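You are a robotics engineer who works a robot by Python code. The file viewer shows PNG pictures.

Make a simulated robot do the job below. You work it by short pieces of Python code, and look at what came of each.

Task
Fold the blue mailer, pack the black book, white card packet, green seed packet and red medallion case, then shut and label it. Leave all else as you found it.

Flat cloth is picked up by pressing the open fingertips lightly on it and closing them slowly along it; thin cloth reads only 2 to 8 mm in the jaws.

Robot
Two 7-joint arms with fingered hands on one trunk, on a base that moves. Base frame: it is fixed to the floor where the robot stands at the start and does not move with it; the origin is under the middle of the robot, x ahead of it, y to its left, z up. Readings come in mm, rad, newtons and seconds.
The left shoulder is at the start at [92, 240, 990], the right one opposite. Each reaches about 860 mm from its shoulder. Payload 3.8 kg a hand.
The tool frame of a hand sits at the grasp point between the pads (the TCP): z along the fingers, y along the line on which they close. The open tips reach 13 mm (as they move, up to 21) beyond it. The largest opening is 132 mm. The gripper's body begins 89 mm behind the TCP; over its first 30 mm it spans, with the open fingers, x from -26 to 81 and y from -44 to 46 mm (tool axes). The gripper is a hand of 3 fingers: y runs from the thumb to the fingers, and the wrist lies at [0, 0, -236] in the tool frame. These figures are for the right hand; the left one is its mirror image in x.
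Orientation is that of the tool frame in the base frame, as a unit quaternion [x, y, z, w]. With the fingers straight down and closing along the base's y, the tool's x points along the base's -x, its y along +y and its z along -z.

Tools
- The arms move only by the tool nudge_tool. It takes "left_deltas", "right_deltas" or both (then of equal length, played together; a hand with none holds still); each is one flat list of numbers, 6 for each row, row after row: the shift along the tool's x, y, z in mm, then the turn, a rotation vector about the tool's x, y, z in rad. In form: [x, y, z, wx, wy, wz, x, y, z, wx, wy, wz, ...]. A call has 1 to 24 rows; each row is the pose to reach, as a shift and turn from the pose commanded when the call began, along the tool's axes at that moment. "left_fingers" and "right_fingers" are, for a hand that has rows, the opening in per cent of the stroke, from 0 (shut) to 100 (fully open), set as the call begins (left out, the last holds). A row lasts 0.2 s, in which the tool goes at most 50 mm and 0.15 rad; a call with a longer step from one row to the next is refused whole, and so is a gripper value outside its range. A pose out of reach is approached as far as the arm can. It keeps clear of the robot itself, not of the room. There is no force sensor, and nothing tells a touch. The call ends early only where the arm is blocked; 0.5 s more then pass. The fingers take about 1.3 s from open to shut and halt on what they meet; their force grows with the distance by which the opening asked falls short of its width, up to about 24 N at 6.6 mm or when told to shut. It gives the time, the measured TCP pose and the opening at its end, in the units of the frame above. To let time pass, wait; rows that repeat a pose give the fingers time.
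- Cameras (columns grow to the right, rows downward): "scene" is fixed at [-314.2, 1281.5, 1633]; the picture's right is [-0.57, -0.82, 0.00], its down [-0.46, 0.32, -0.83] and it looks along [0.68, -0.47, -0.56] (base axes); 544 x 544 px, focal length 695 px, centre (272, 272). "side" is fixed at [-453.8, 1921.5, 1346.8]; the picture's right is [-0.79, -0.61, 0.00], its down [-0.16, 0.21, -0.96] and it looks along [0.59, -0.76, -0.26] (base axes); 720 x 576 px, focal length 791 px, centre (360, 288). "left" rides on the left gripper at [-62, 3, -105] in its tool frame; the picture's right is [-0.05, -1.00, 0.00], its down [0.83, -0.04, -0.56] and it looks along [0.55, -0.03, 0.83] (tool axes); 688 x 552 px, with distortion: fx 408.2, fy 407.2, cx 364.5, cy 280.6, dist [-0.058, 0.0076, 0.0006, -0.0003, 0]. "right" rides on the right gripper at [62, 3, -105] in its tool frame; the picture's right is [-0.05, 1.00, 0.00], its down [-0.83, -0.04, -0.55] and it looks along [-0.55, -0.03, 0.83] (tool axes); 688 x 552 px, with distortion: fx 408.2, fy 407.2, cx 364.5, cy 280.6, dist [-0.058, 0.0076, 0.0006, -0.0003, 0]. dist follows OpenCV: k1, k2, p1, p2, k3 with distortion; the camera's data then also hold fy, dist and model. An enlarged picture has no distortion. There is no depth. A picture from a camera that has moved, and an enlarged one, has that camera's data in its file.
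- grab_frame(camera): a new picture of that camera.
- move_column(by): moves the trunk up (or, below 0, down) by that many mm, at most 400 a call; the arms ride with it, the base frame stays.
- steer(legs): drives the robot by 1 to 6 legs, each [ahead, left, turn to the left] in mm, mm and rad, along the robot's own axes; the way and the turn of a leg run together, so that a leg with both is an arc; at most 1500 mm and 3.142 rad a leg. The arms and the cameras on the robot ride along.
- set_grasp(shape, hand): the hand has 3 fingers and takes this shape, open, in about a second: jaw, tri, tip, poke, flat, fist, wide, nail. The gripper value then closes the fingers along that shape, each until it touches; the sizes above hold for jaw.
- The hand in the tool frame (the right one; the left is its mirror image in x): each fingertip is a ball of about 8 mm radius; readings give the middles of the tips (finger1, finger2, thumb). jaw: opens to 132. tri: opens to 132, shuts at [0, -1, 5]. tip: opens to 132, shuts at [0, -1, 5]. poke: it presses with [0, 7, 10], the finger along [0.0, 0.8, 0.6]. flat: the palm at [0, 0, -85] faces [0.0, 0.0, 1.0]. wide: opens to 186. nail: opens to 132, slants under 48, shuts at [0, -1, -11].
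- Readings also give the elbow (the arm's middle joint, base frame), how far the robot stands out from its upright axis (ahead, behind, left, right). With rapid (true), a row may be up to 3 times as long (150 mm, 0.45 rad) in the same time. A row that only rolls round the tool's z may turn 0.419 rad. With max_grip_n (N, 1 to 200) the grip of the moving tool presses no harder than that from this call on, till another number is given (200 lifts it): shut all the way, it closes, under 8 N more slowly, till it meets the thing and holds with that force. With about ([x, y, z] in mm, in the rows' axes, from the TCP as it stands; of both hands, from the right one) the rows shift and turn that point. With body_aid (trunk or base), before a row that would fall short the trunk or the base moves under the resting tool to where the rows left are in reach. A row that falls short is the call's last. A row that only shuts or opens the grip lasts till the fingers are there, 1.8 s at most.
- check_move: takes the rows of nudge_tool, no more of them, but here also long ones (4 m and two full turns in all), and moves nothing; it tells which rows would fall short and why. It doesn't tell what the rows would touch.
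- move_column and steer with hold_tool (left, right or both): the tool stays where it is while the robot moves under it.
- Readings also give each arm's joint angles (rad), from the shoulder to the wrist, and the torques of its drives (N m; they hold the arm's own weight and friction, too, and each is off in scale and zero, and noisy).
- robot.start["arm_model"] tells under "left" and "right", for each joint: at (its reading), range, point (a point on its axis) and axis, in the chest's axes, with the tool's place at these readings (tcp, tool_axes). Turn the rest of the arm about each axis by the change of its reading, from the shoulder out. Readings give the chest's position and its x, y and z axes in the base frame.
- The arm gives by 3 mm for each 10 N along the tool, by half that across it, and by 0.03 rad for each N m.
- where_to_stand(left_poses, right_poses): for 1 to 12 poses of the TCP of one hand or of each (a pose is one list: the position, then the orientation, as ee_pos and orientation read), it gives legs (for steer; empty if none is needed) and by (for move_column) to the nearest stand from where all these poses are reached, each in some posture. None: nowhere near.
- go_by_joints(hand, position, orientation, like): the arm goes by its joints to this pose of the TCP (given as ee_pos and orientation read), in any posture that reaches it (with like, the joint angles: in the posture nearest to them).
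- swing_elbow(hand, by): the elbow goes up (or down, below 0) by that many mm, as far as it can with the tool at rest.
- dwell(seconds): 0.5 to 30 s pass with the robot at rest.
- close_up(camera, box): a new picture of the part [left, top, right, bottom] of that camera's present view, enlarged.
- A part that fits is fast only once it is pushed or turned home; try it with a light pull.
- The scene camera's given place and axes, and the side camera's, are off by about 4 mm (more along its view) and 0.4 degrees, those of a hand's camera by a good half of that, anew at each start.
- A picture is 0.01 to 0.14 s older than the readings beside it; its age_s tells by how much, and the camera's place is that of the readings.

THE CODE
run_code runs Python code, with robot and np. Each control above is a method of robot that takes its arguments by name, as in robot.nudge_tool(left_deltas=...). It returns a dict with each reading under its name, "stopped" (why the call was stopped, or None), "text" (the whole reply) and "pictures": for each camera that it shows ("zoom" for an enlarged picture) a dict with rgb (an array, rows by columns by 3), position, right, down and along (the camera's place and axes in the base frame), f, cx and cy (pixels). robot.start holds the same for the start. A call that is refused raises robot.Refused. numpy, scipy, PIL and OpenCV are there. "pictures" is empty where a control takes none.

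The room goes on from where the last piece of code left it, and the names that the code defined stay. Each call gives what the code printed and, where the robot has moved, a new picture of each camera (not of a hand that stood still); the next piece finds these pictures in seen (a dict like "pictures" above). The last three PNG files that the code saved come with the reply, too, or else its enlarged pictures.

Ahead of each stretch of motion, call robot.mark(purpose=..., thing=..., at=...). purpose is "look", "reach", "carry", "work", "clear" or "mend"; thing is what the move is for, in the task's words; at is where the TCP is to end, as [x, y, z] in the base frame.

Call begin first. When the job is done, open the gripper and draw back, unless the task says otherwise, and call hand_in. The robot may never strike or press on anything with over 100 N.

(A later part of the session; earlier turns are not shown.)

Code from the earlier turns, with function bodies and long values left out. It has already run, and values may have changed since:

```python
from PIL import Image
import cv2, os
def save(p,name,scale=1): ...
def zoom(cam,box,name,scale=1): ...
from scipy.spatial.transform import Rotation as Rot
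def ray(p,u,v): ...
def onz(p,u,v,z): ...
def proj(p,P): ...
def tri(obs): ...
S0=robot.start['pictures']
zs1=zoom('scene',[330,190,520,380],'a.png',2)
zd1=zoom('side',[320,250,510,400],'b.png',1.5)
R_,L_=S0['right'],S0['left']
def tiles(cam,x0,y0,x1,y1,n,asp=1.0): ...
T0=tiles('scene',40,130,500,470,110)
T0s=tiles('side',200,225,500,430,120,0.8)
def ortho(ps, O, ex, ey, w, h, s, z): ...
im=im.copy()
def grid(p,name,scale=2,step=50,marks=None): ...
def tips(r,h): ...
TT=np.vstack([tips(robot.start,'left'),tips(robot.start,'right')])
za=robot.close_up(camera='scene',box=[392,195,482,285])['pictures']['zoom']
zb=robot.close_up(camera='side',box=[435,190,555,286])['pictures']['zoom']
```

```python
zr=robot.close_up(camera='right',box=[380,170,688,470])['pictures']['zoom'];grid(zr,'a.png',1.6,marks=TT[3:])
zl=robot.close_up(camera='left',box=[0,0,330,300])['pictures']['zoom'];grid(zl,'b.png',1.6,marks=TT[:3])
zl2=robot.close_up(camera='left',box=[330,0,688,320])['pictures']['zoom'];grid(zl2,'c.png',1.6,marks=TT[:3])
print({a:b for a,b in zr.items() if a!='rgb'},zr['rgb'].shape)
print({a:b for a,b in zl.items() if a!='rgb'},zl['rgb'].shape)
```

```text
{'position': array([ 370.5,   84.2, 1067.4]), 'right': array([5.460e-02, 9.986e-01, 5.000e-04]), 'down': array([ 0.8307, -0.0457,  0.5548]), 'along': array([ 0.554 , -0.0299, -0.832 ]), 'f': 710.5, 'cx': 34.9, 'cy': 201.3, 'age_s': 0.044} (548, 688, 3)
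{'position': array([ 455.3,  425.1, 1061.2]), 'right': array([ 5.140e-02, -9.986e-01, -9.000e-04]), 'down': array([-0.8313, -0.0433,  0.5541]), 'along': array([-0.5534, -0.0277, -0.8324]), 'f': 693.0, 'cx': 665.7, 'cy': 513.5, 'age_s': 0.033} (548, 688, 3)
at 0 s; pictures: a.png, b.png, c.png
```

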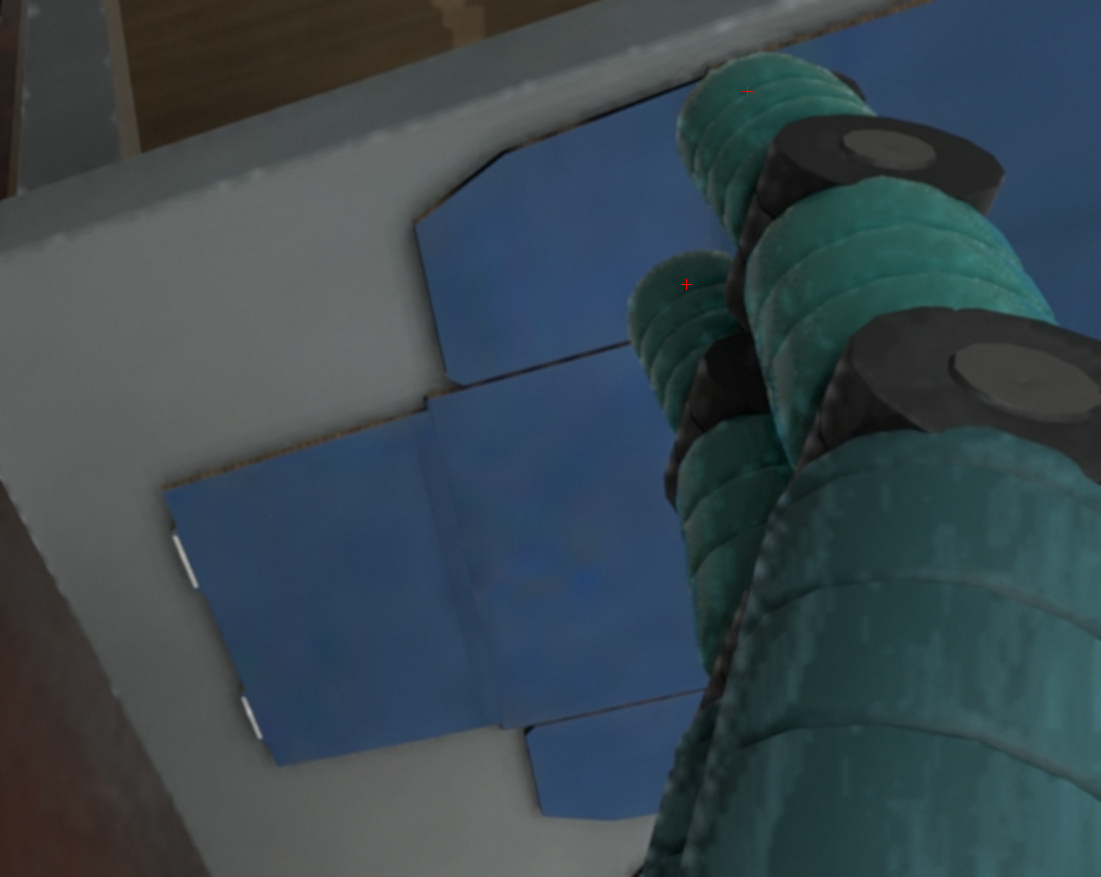

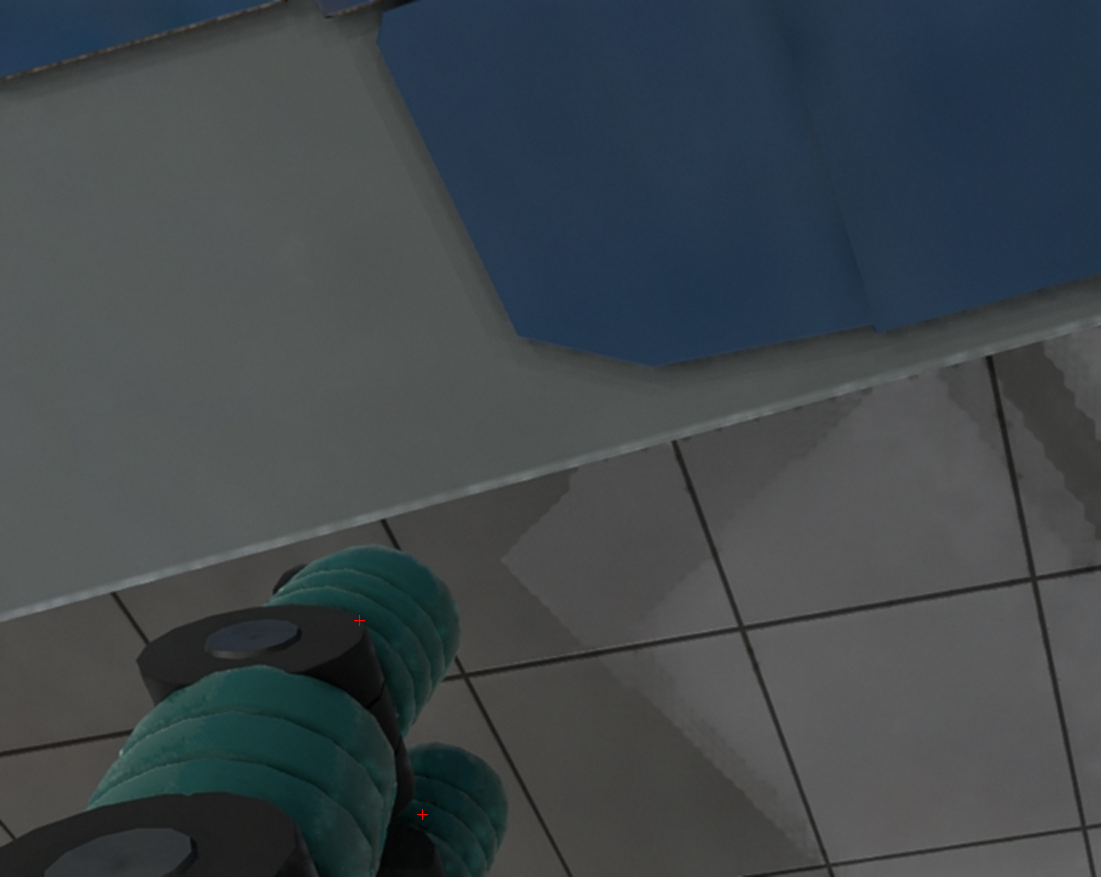

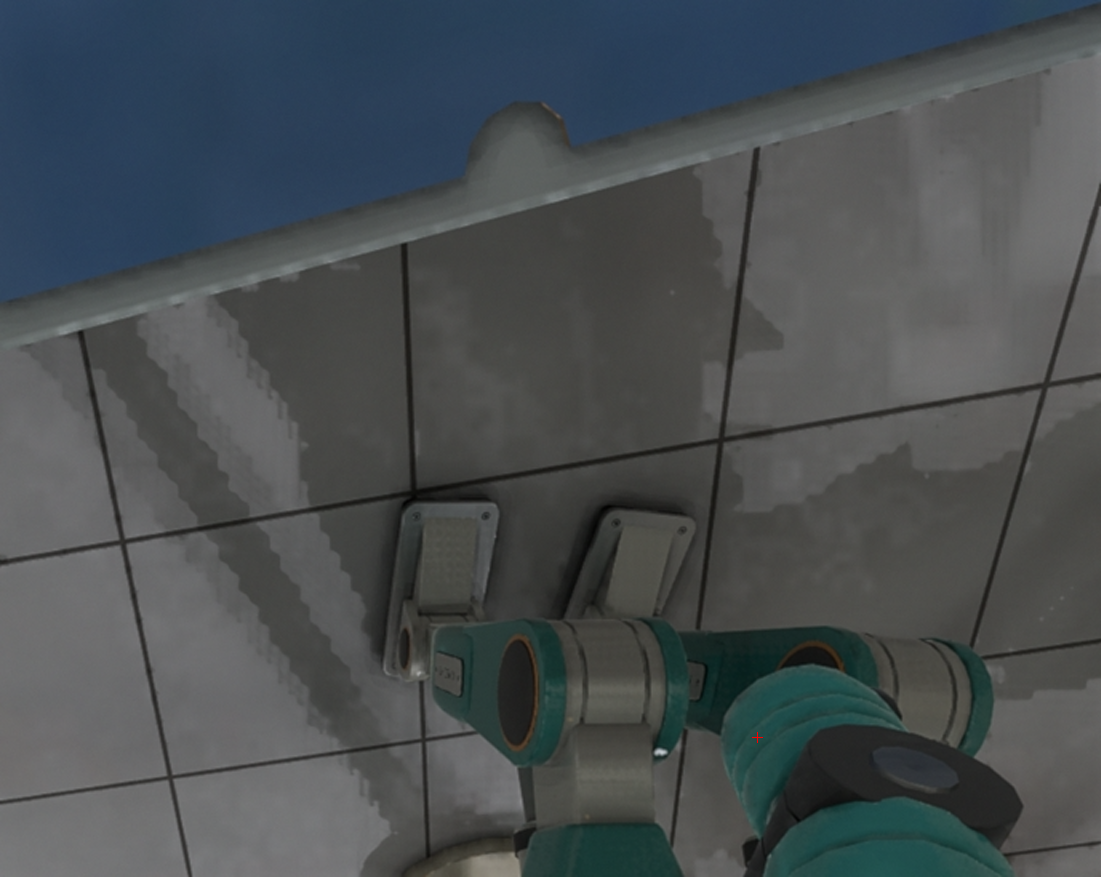

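```python
from scipy.optimize import least_squares
CAL={k:np.zeros(6) for k in ['scene','side','left','right']}
def fix(p,cam,c=None):
    c=CAL[cam] if c is None else c
    B=np.array([p['right'],p['down'],p['along']],float).T
    U,_,Vt=np.linalg.svd(B);B=U@Vt
    B2=B@Rot.from_rotvec(c[3:]).as_matrix()
    q=dict(p);q['position']=np.array(p['position'])+B@c[:3];q['right'],q['down'],q['along']=B2.T
    return q
KN=[] # known points: (cam,p,u,v,P,sigma_mm)
for i,(u,v) in enumerate([(167,796),(279,869),(918,520)]): KN.append(('scene',za,u/2,v/2,TT[i],1.0))
for i,(u,v) in zip([0,1,2,4,3,5],[(118,647),(204,660),(465,540),(647,380),(722,390),(919,301)]): KN.append(('side',zb,u/1.5,v/1.5,TT[i],1.0))
KN+= [('right',zr,765/1.6,130/1.6,TT[3],0.8),('right',zr,697/1.6,315/1.6,TT[4],0.8),('left',zl,372/1.6,622/1.6,TT[0],.8),('left',zl,440/1.6,805/1.6,TT[1],.8),('left',zl2,805/1.6,742/1.6,TT[2],.8)]
A_=lambda u,v:('scene',za,u/2,v/2);B_=lambda u,v:('side',zb,u/1.5,v/1.5);C_=lambda u,v:('right',zr,u/1.6,v/1.6)
D_=lambda u,v:('side',zd1,u/1.5,v/1.5);E_=lambda u,v:('scene',zs1,u/2,v/2);F_=lambda u,v:('left',zl,u/1.6,v/1.6);G_=lambda u,v:('left',zl2,u/1.6,v/1.6)
FL=[[A_(833,335),B_(211,788),C_(165,490)],[A_(176,114),D_(497,136),C_(279,766)],[A_(949,634),D_(882,221),C_(416,225)],[A_(951,719),D_(896,238),C_(503,154)],[A_(677,520),C_(428,401)],
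[E_(286,829),D_(656,477),F_(518,335)],[E_(363,806),D_(706,460),F_(657,366)],[E_(445,739),D_(749,425),F_(879,334)],[E_(597,590),D_(813,347),G_(464,178)],[E_(631,560),D_(828,334),G_(572,149)],[E_(197,117),D_(308,166),C_(543,816)]]
FREE=[]
cams=list(CAL)
def perp(p,u,v,P):
    o,d=ray(p,u,v);w=P-o;e=w-d*(w@d);return e
def BA():
    x0=np.concatenate([CAL[c] for c in cams]+[[803]]+[tri([(fix(p,c),u,v) for c,p,u,v in o])[0][:2] for o in FL]+[tri([(fix(p,c),u,v) for c,p,u,v in o])[0] for o in FREE])
    def res(x):
        C={c:x[6*i:6*i+6] for i,c in enumerate(cams)};out=[]
        for c in cams:
            s=1 if c in('scene','side') else .6
            out+=list(C[c]/(np.array([3,3,5,.005,.005,.005])*s))
        for c,p,u,v,P,s in KN: out+=list(perp(fix(p,c,C[c]),u,v,P)/s)
        for i,o in enumerate(FL):
            P=np.array([*x[25+2*i:27+2*i],x[24]])
            for c,p,u,v in o: out+=list(perp(fix(p,c,C[c]),u,v,P)/.6)
        k=25+2*len(FL)
        for i,o in enumerate(FREE):
            P=x[k+3*i:k+3*i+3]
            for c,p,u,v in o: out+=list(perp(fix(p,c,C[c]),u,v,P)/.6)
        return np.array(out)
    s=least_squares(res,x0,x_scale='jac');
    for i,c in enumerate(cams): CAL[c]=s.x[6*i:6*i+6];print(c,CAL[c][:3].round(1),np.degrees(CAL[c][3:]).round(2))
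    cov=np.linalg.inv(s.jac.T@s.jac)
    print('z',s.x[24],np.sqrt(cov[24,24]),'rms',np.sqrt(np.mean(s.fun[24:]**2)),'max',abs(s.fun[24:]).max())
    return s
s=BA();print(s.x[25:].reshape(-1,2).round(1))
```

```text
scene [-1.1 -0.1 -1.5] [ 0.11 -0.28  0.04]
side [-1.5 -1.1 -0.7] [-0.06  0.21  0.01]
left [-3.1 -0.2  2.6] [ 0.04  0.02 -0.11]
right [-0.9 -3.3  0.7] [ 0.06  0.05 -0.01]
z 803.7213353513613 0.5168931836484334 rms 0.3892936192961235 max 1.088642146782135
[[605.2 104.4]
 [744.6 146.6]
 [516.4 169.8]
 [497.4 190.1]
 [574.5 180.4]
 [402.8 542.9]
 [397.9 514. ]
 [407.7 466.3]
 [439.6 361.8]
 [445.5 339.8]
 [782.3 251.2]]
at 0 s; pictures: none, as the robot has not moved
```

```python
th=np.radians(16.8);ea=np.array([np.cos(th),np.sin(th),0]);el=np.array([-np.sin(th),np.cos(th),0]);ez=np.array([0,0,1.])
RW=np.array([ea,el,ez]).T
OW=np.array([442.5,350.8,0])
def W2B(P): return np.array(P,float)@RW.T+OW
def B2W(P): return (np.array(P,float)-OW)@RW
def topview(ps,a0,a1,l0,l1,z,s,name,step=50,lines=True):
    im=ortho(ps,W2B([a1,l1,0]),-el,-ea,l1-l0,a1-a0,s,z).copy()
    ov=im.copy()
    for l in range(int(np.ceil(l0/step)*step),int(l1)+1,step):
        c=int((l1-l)*s)
        if lines: cv2.line(ov,(c,0),(c,im.shape[0]),(255,255,0),1)
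        cv2.putText(im,str(l),(c+2,12),0,0.4,(255,0,0),1);cv2.putText(ov,str(l),(c+2,12),0,0.4,(255,0,0),1)
    for a in range(int(np.ceil(a0/step)*step),int(a1)+1,step):
        c=int((a1-a)*s)
        if lines: cv2.line(ov,(0,c),(im.shape[1],c),(255,255,0),1)
        cv2.putText(im,str(a),(2,c-2),0,0.4,(255,0,0),1);cv2.putText(ov,str(a),(2,c-2),0,0.4,(255,0,0),1)
    im=cv2.addWeighted(im,.7,ov,.3,0)
    Image.fromarray(im).save(name);return im
T0f=[fix(p,'scene') for p in T0];T0sf=[fix(p,'side') for p in T0s]
im=topview(T0f,-50,550,-350,350,803.7,2,'a.png')
im=topview(T0sf,-50,550,-350,350,803.7,2,'b.png')
```

```text
at 0 s; pictures: a.png, b.png
```

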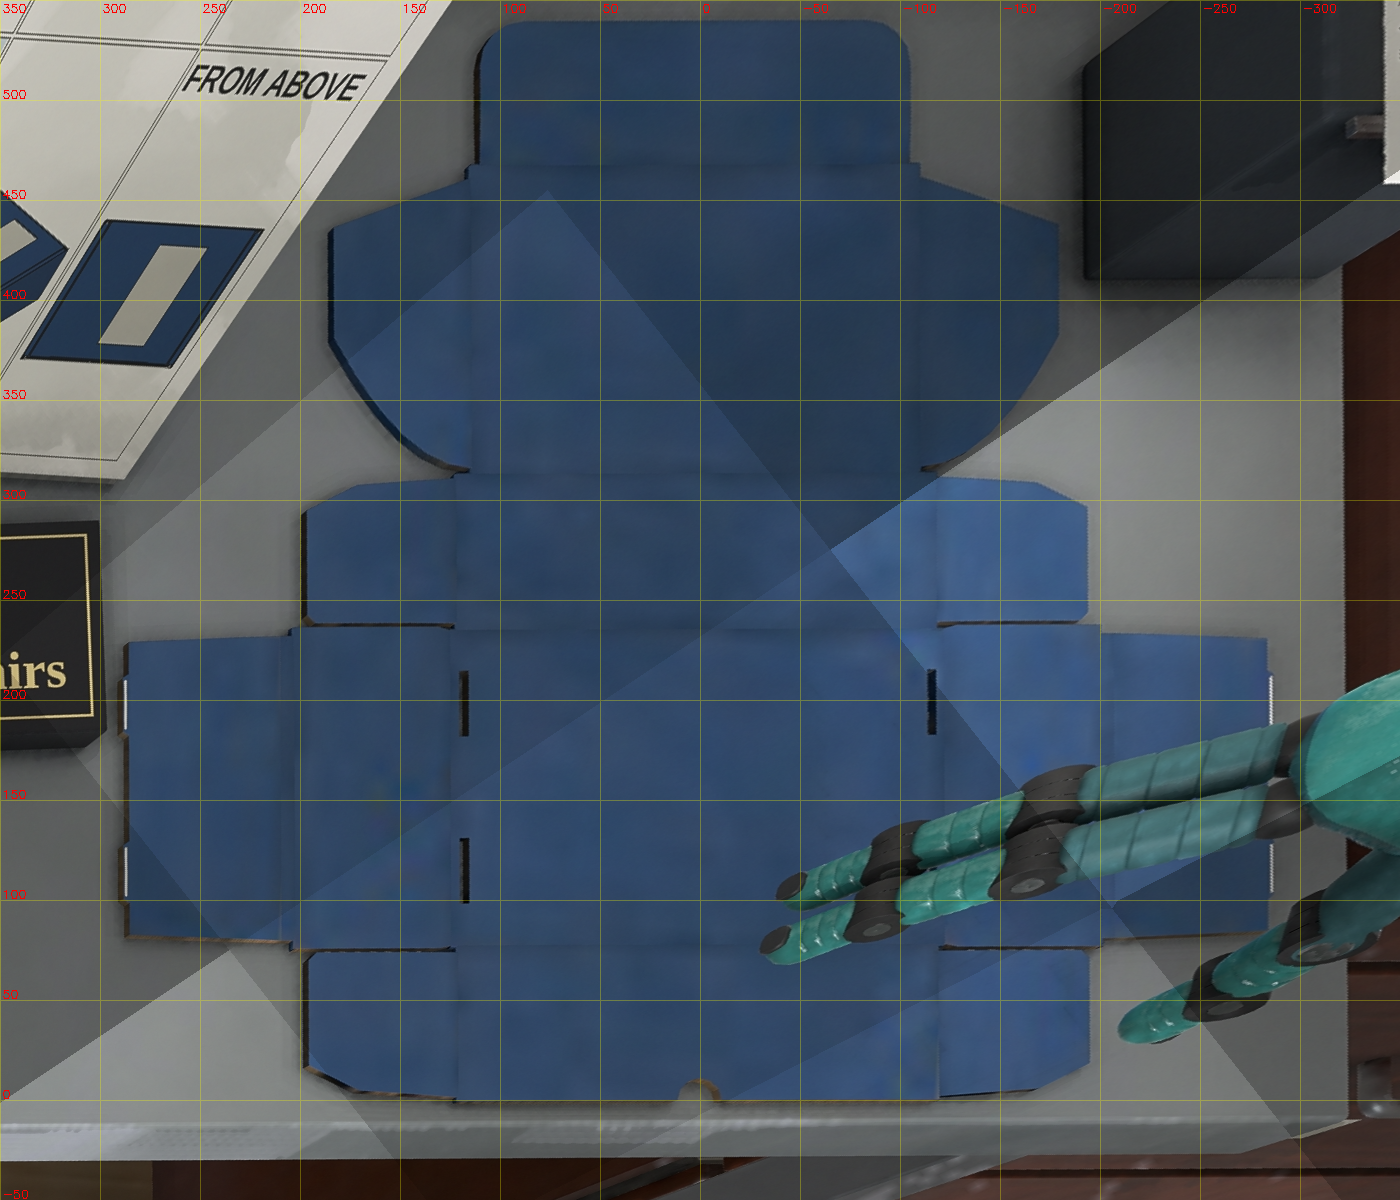

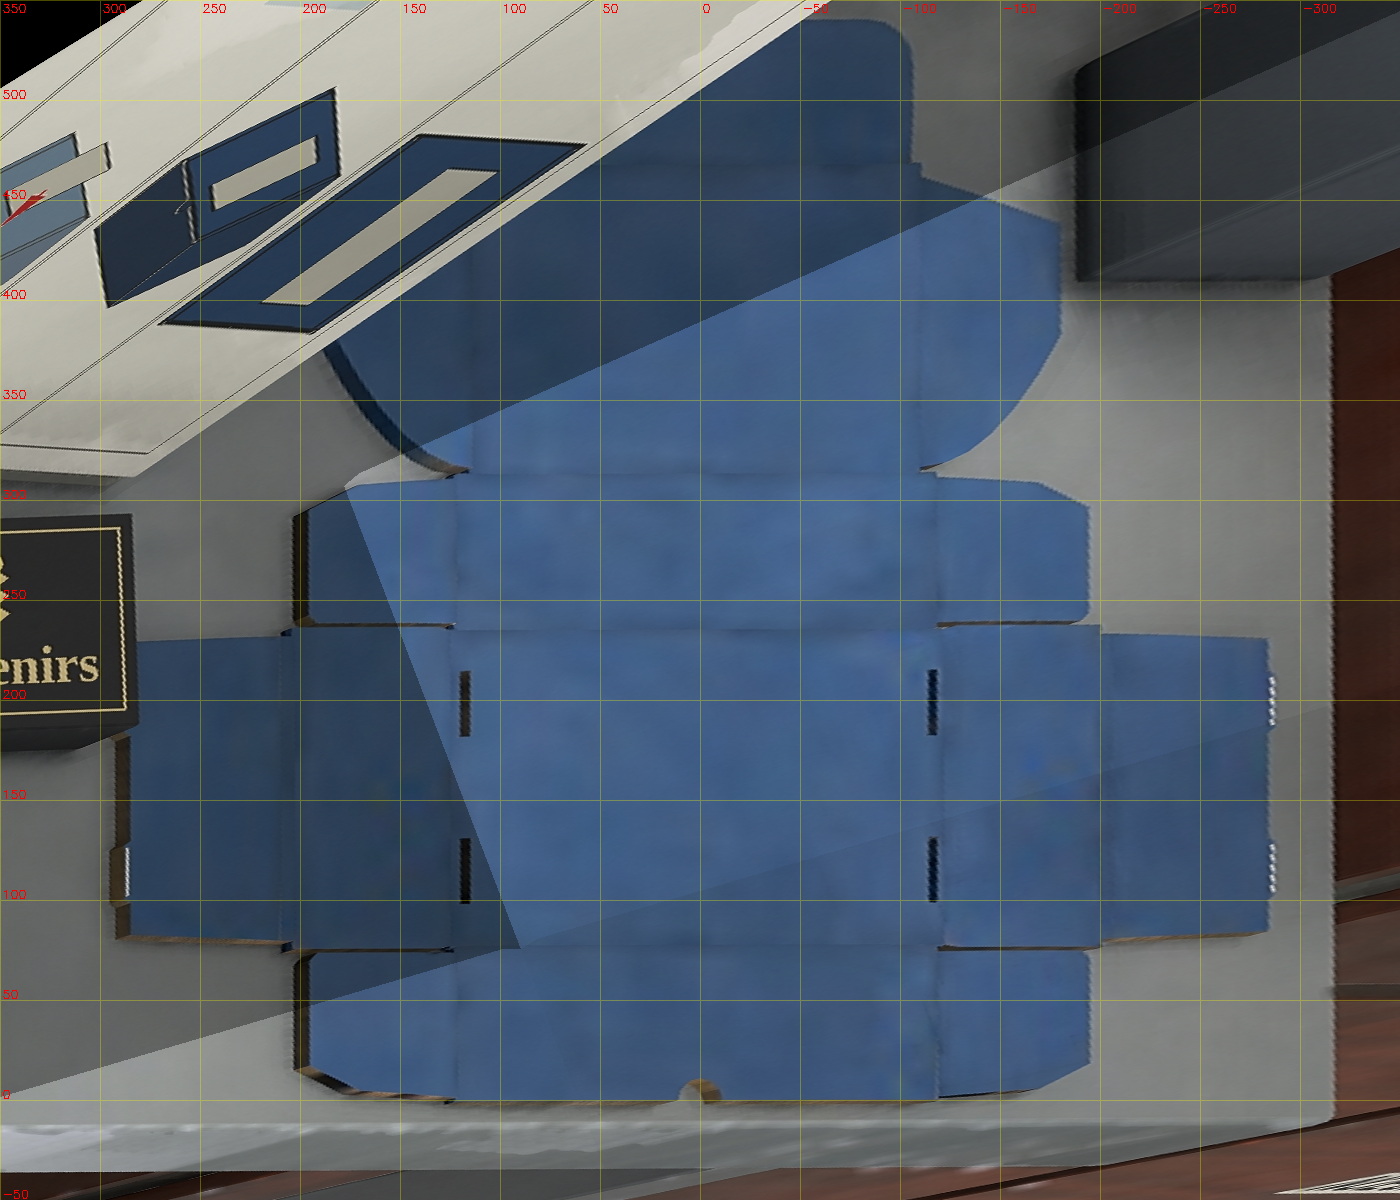

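```python
def Z(cam,box,name=None,scale=None,marks=None):
    p=fix(robot.close_up(camera=cam,box=[float(b) for b in box])['pictures']['zoom'],cam)
    if name: grid(p,name,scale or (2 if cam=='scene' else 1.5),marks=marks)
    return p
lab_s=Z('scene',[280,125,370,215],'a.png')
lab_d=Z('side',[270,210,390,306],'b.png')
body_d=Z('side',[420,100,720,576],'c.png')
```

```text
at 0 s; pictures: a.png, b.png, c.png
```

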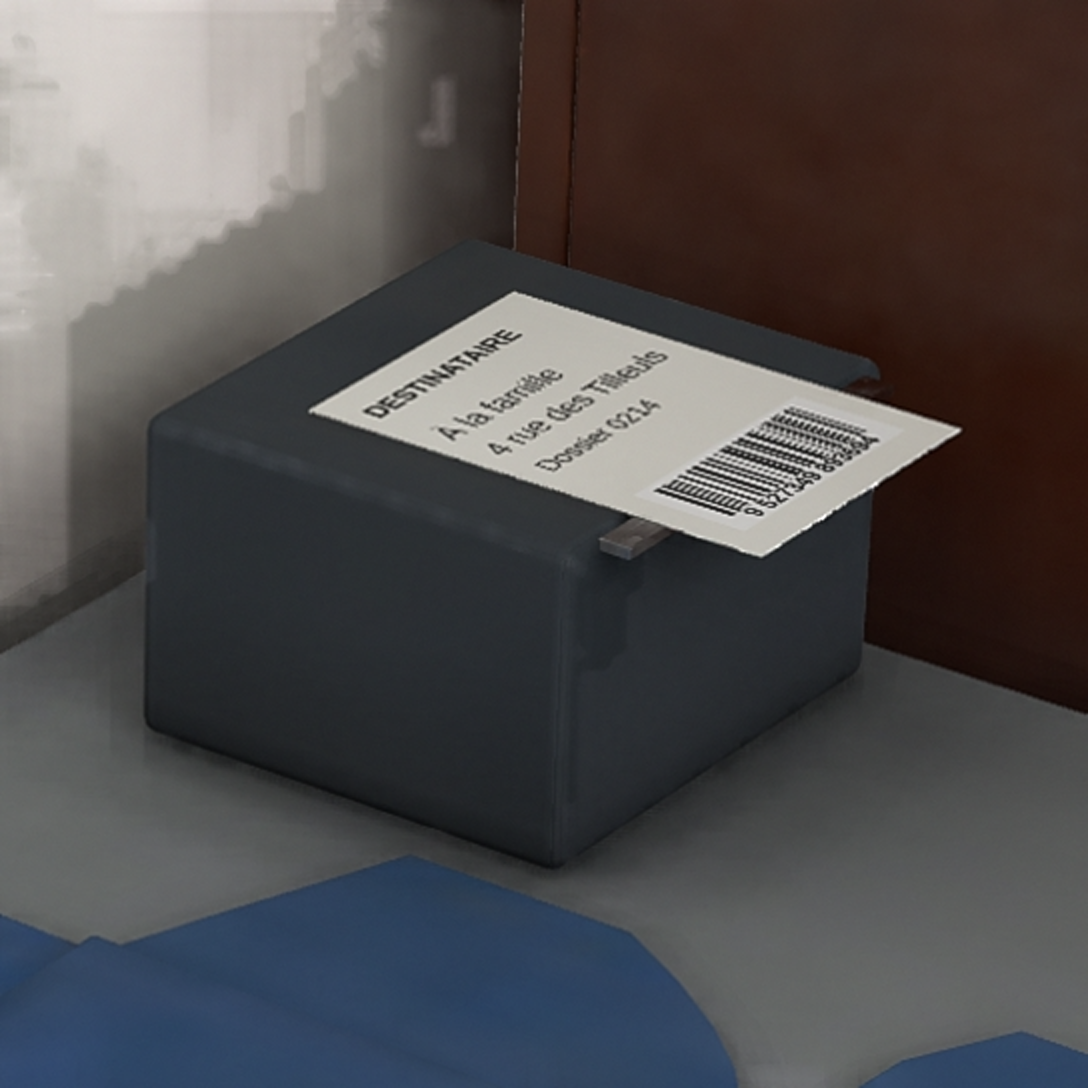

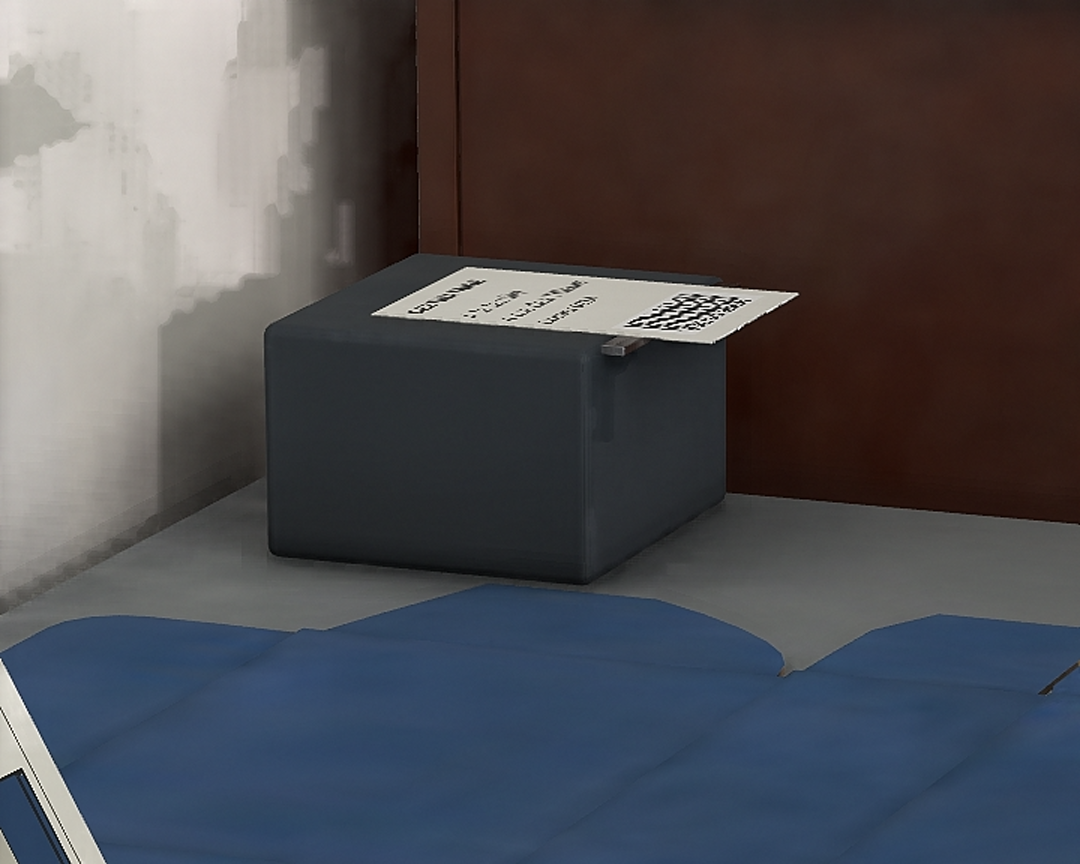

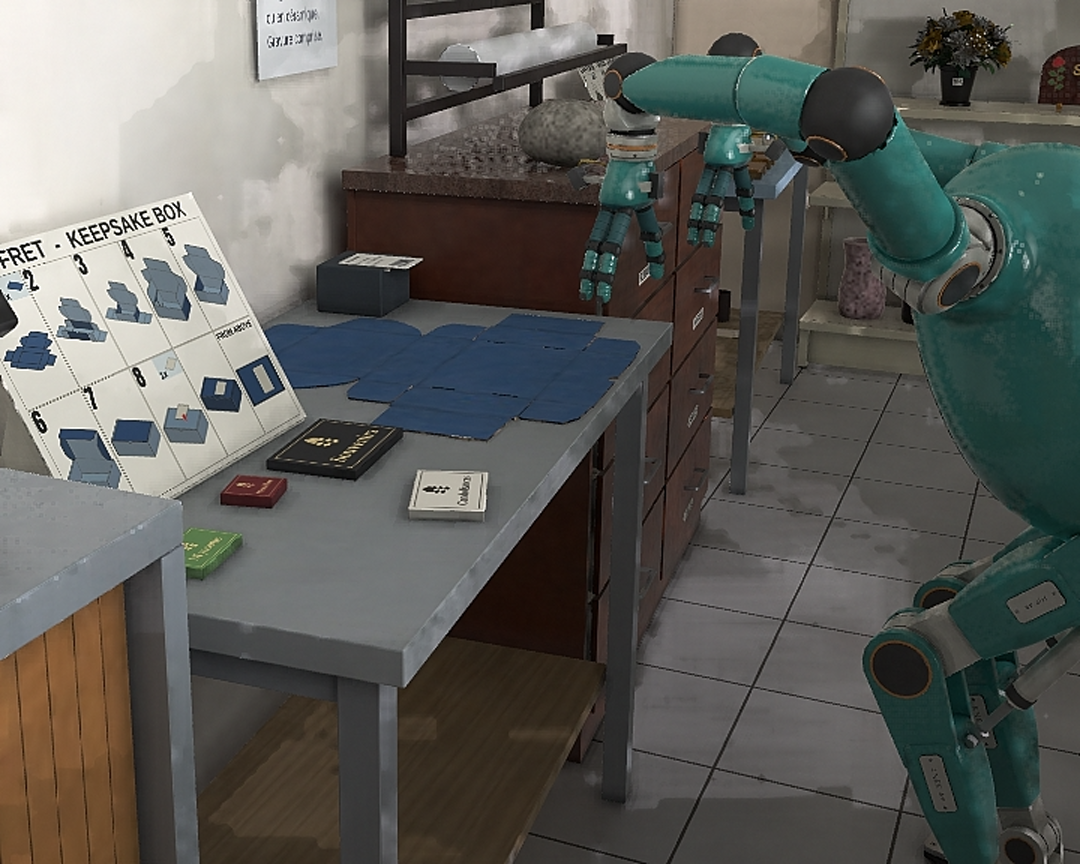

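```python
def T2(ps,pd,l):
    out=[]
    for (u,v),(u2,v2) in l:
        X,e=tri([(ps,u/2,v/2),(pd,u2/1.5,v2/1.5)]);print(B2W(X).round(1),e);out.append(B2W(X))
    return np.array(out)
LAB=T2(lab_s,lab_d,[((309,412),(372,316)),((514,292),(465,267)),((962,429),(799,293)),((761,556),(714,343))])
print('cabinet top');T2(S0['scene'] and fix(S0['scene'],'scene'),body_d,[((321*2,93*2),(342,170))])
it_s=Z('scene',[130,295,310,445],'a.png')
it_d=Z('side',[215,315,405,425],'b.png')
it_s2=Z('scene',[55,350,195,475],'c.png')
```

```text
[ 490.9 -213.2  876.8] [0.3, 0.3]
[ 492.3 -289.8  876.9] [0.1, 0.1]
[ 378.2 -290.5  877.1] [0.0, 0.0]
[ 377.1 -213.6  877.3] [0.5, 0.5]
cabinet top
[ 543.4 -348.9  999.7] [0.8, 0.8]
at 0 s; pictures: a.png, b.png, c.png
```

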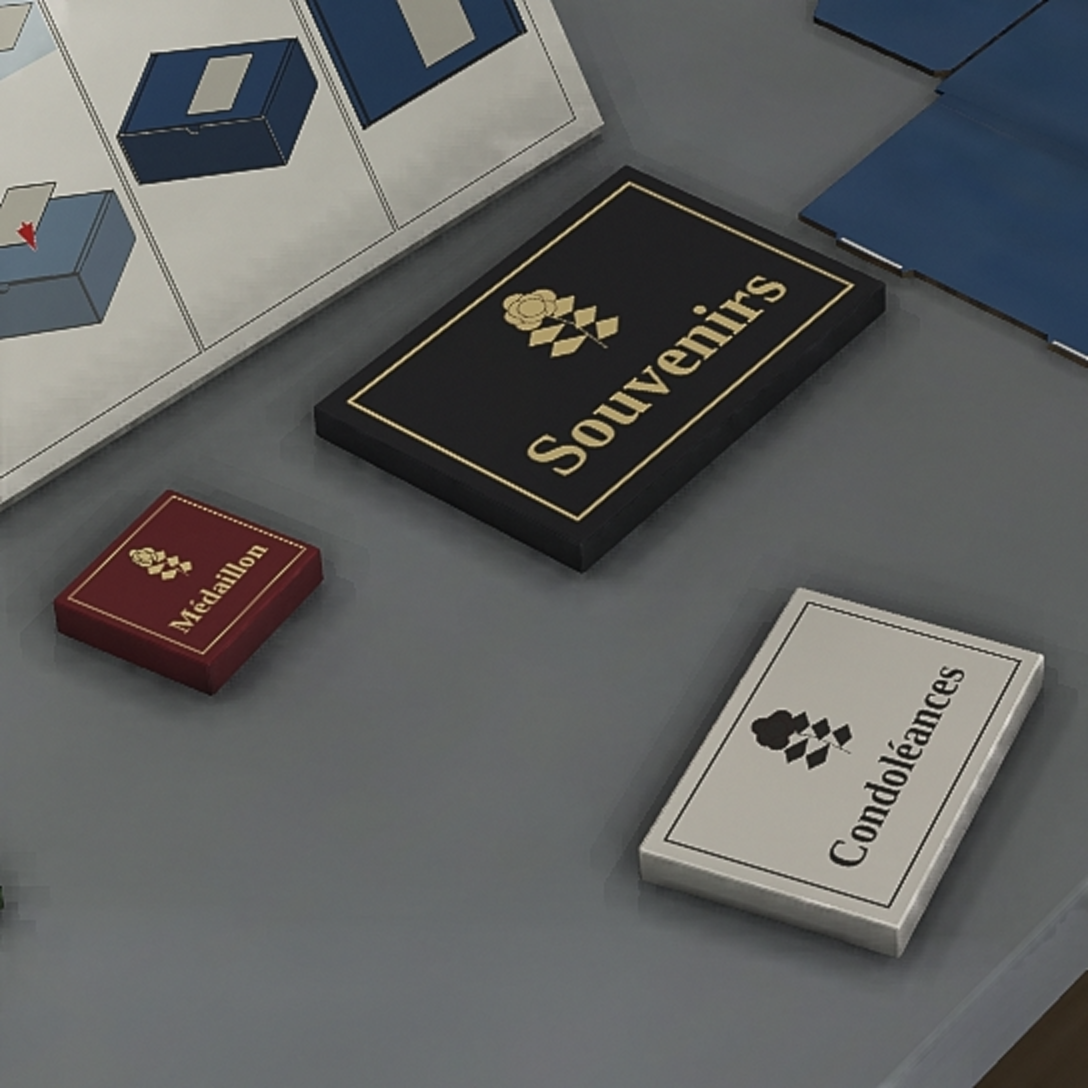

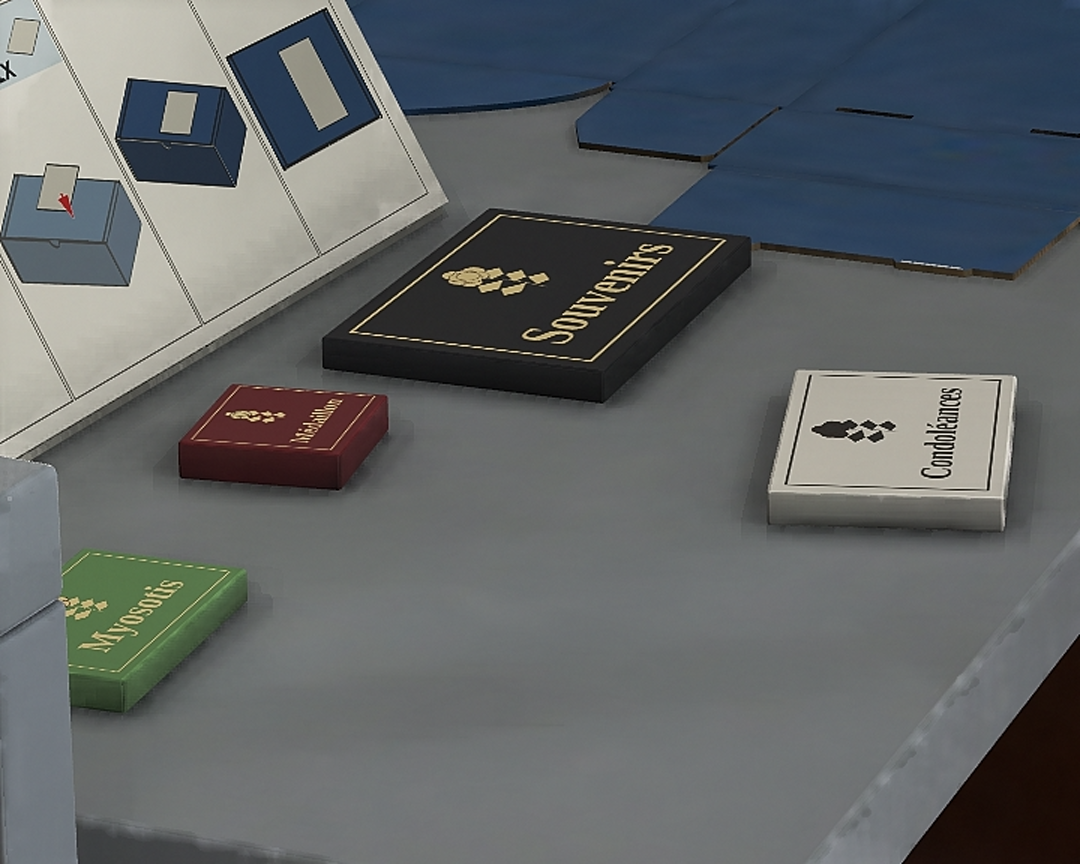

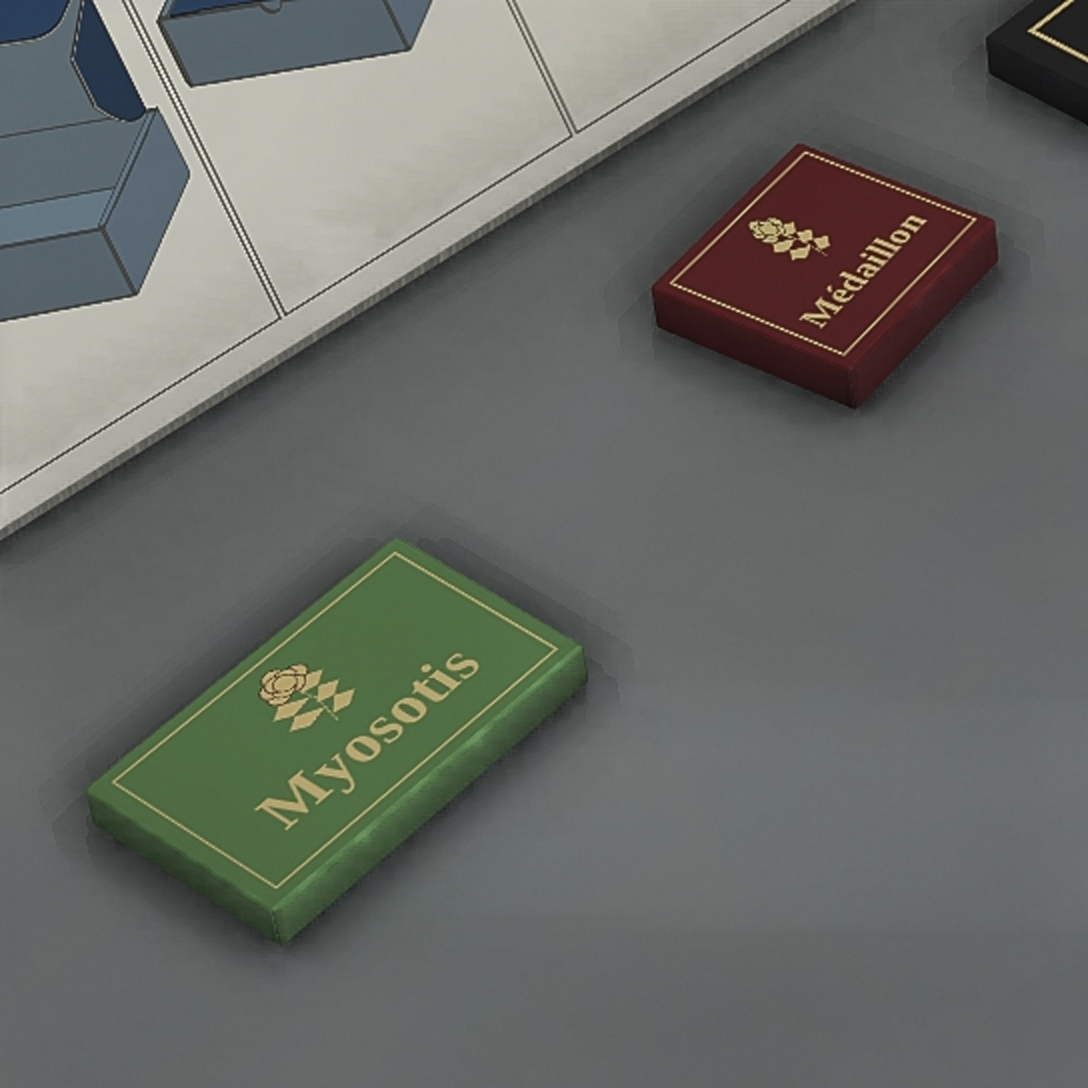

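```python
print('book');BOOK=T2(it_s,it_d,[((313,407),(323,337)),((626,165),(491,208)),((887,282),(751,237)),((582,544),(604,371)),((583,573),(603,402))])
print('white');WHITE=T2(it_s,it_d,[((639,849),(768,491)),((799,587),(797,369)),((1045,654),(1018,375)),((901,927),(1006,499)),((900,958),(1004,531))])
print('red');RED=T2(it_s,it_d,[((53,601),(178,444)),((167,489),(231,384)),((320,547),(388,395)),((211,664),(341,454)),((214,696),(341,489))])
print('green');GREEN=T2(it_s2,it_d,[((396,537),(79,549)),((584,646),(247,568)),((276,909),(125,680)),((284,946),(126,712))])
print(B2W(onz(it_s2,87/2,793/2,GREEN[:3,2].mean())))
print('board foot');T2(it_s,it_d,[((602,127),(447,201))])
sc0=fix(S0['scene'],'scene');sd0=fix(S0['side'],'side')
print('board top right',B2W(tri([(sc0,169,161),(sd0,227,205)])[0]))
print('table corners',B2W(onz(sd0,347,458,800.5)),B2W(onz(sd0,495,277,800.5)),B2W(onz(sc0,151,544,800.5)))
zaf=fix(za,'scene');zbf=fix(zb,'side')
Pl=np.array(robot.start['left_ee_pos']);Rl=Rot.from_quat(robot.start['left_orientation']).as_matrix()
for n,(u,v),(u2,v2) in [('fmid',(440,548),(277,434)),('fdist',(350,761),(244,571)),('tmid',(945,292),(476,355)),('tdist',(971,439),(494,467)),('nail1',(126,820),(101,657)),('nail2',(236,892),(184,672)),('fbase',(573,220),(310,240)),('boxlow',(862,162),(474,178)),('boxlow2',(924,140),(500,170))]:
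    X,e=tri([(zaf,u/2,v/2),(zbf,u2/1.5,v2/1.5)]);print(n,((X-Pl)@Rl).round(1),e)
# knee
for yy in [60,90,120]:
    o,d=ray(body_d,863/1.5,670/1.5);print('knee',(o+d*(yy-o[1])/d[1]).round(0))
for yy in [0,60,120]:
    o,d=ray(body_d,915/1.5,330/1.5);print('belly',(o+d*(yy-o[1])/d[1]).round(0))
zl2f=fix(zl2,'left');print('toe',onz(zl2f,450/1.6,500/1.6,20),onz(zl2f,650/1.6,508/1.6,20))
```

```text
book
[275.3 459.1 813.7] [0.1, 0.1]
[280.7 310.1 813.4] [0.2, 0.2]
[178.  304.4 812.5] [0.0, 0.0]
[172.  454.1 813.2] [0.0, 0.0]
[172.4 454.2 801.9] [0.1, 0.1]
white
[ 81.3 533.7 813. ] [0.0, 0.0]
[111.6 429.5 813.3] [0.0, 0.0]
[ 40.3 408.2 813.4] [0.2, 0.2]
[  9.9 512.1 812.6] [0.4, 0.4]
[  9.9 512.9 801.9] [0.1, 0.1]
red
[273.9 565.  813.3] [0.1, 0.1]
[282.5 512.3 814.2] [0.0, 0.0]
[229.3 502.6 814.2] [0.3, 0.3]
[219.9 555.5 813.9] [0.0, 0.0]
[220.  555.8 801.9] [0.1, 0.1]
green
[262.1 648.4 811. ] [0.5, 0.5]
[206.3 645.6 812.3] [0.1, 0.1]
[201.6 728.9 811.9] [0.2, 0.2]
[201.3 729.3 802. ] [0.1, 0.1]
[254.66588652 733.06952202 811.69811578]
board foot
[306.4 293.6 807.7] [0.3, 0.3]
board top right [ 462.23501318  280.80306039 1065.17037343]
table corners [-13.15155431 786.83346287 800.5       ] [  -4.88433269 -336.94261193  800.5       ] [ 30.92689421 767.44066349 800.5       ]
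fmid [ 20.6  58.6 -47.7] [0.5, 0.5]
fdist [ 21.   72.2 -17. ] [0.2, 0.2]
tmid [ 11.  -56.6 -47.6] [0.1, 0.1]
tdist [  9.9 -70.7 -16.6] [0.1, 0.1]
nail1 [-11.1  82.2   6.6] [0.1, 0.1]
nail2 [11.6 82.   6.9] [0.1, 0.1]
fbase [ 12.8  31.8 -89.1] [0.1, 0.1]
boxlow [  42.5    7.9 -104. ] [0.5, 0.5]
boxlow2 [  43.4   -3.4 -104.5] [0.3, 0.3]
knee [186.  60. 345.]
knee [175.  90. 361.]
knee [165. 120. 377.]
belly [177.   0. 840.]
belly [157.  60. 856.]
belly [138. 120. 871.]
toe [110.74331857 109.20180536  20.        ] [113.43598714 -95.82365206  20.        ]
at 0 s; pictures: none, as the robot has not moved
```

```python
TZ=[fix(p,'scene') for p in tiles('scene',205,190,470,350,90)]
im=topview(TZ,-20,330,90,310,803.7,3.6,'a.png',step=20,lines=False)
im=topview(TZ,290,560,-200,200,803.7,3.0,'b.png',step=20,lines=False)
p=Z('side',[315,290,435,345],'c.png')
```

```text
at 0 s; pictures: a.png, b.png, c.png
```

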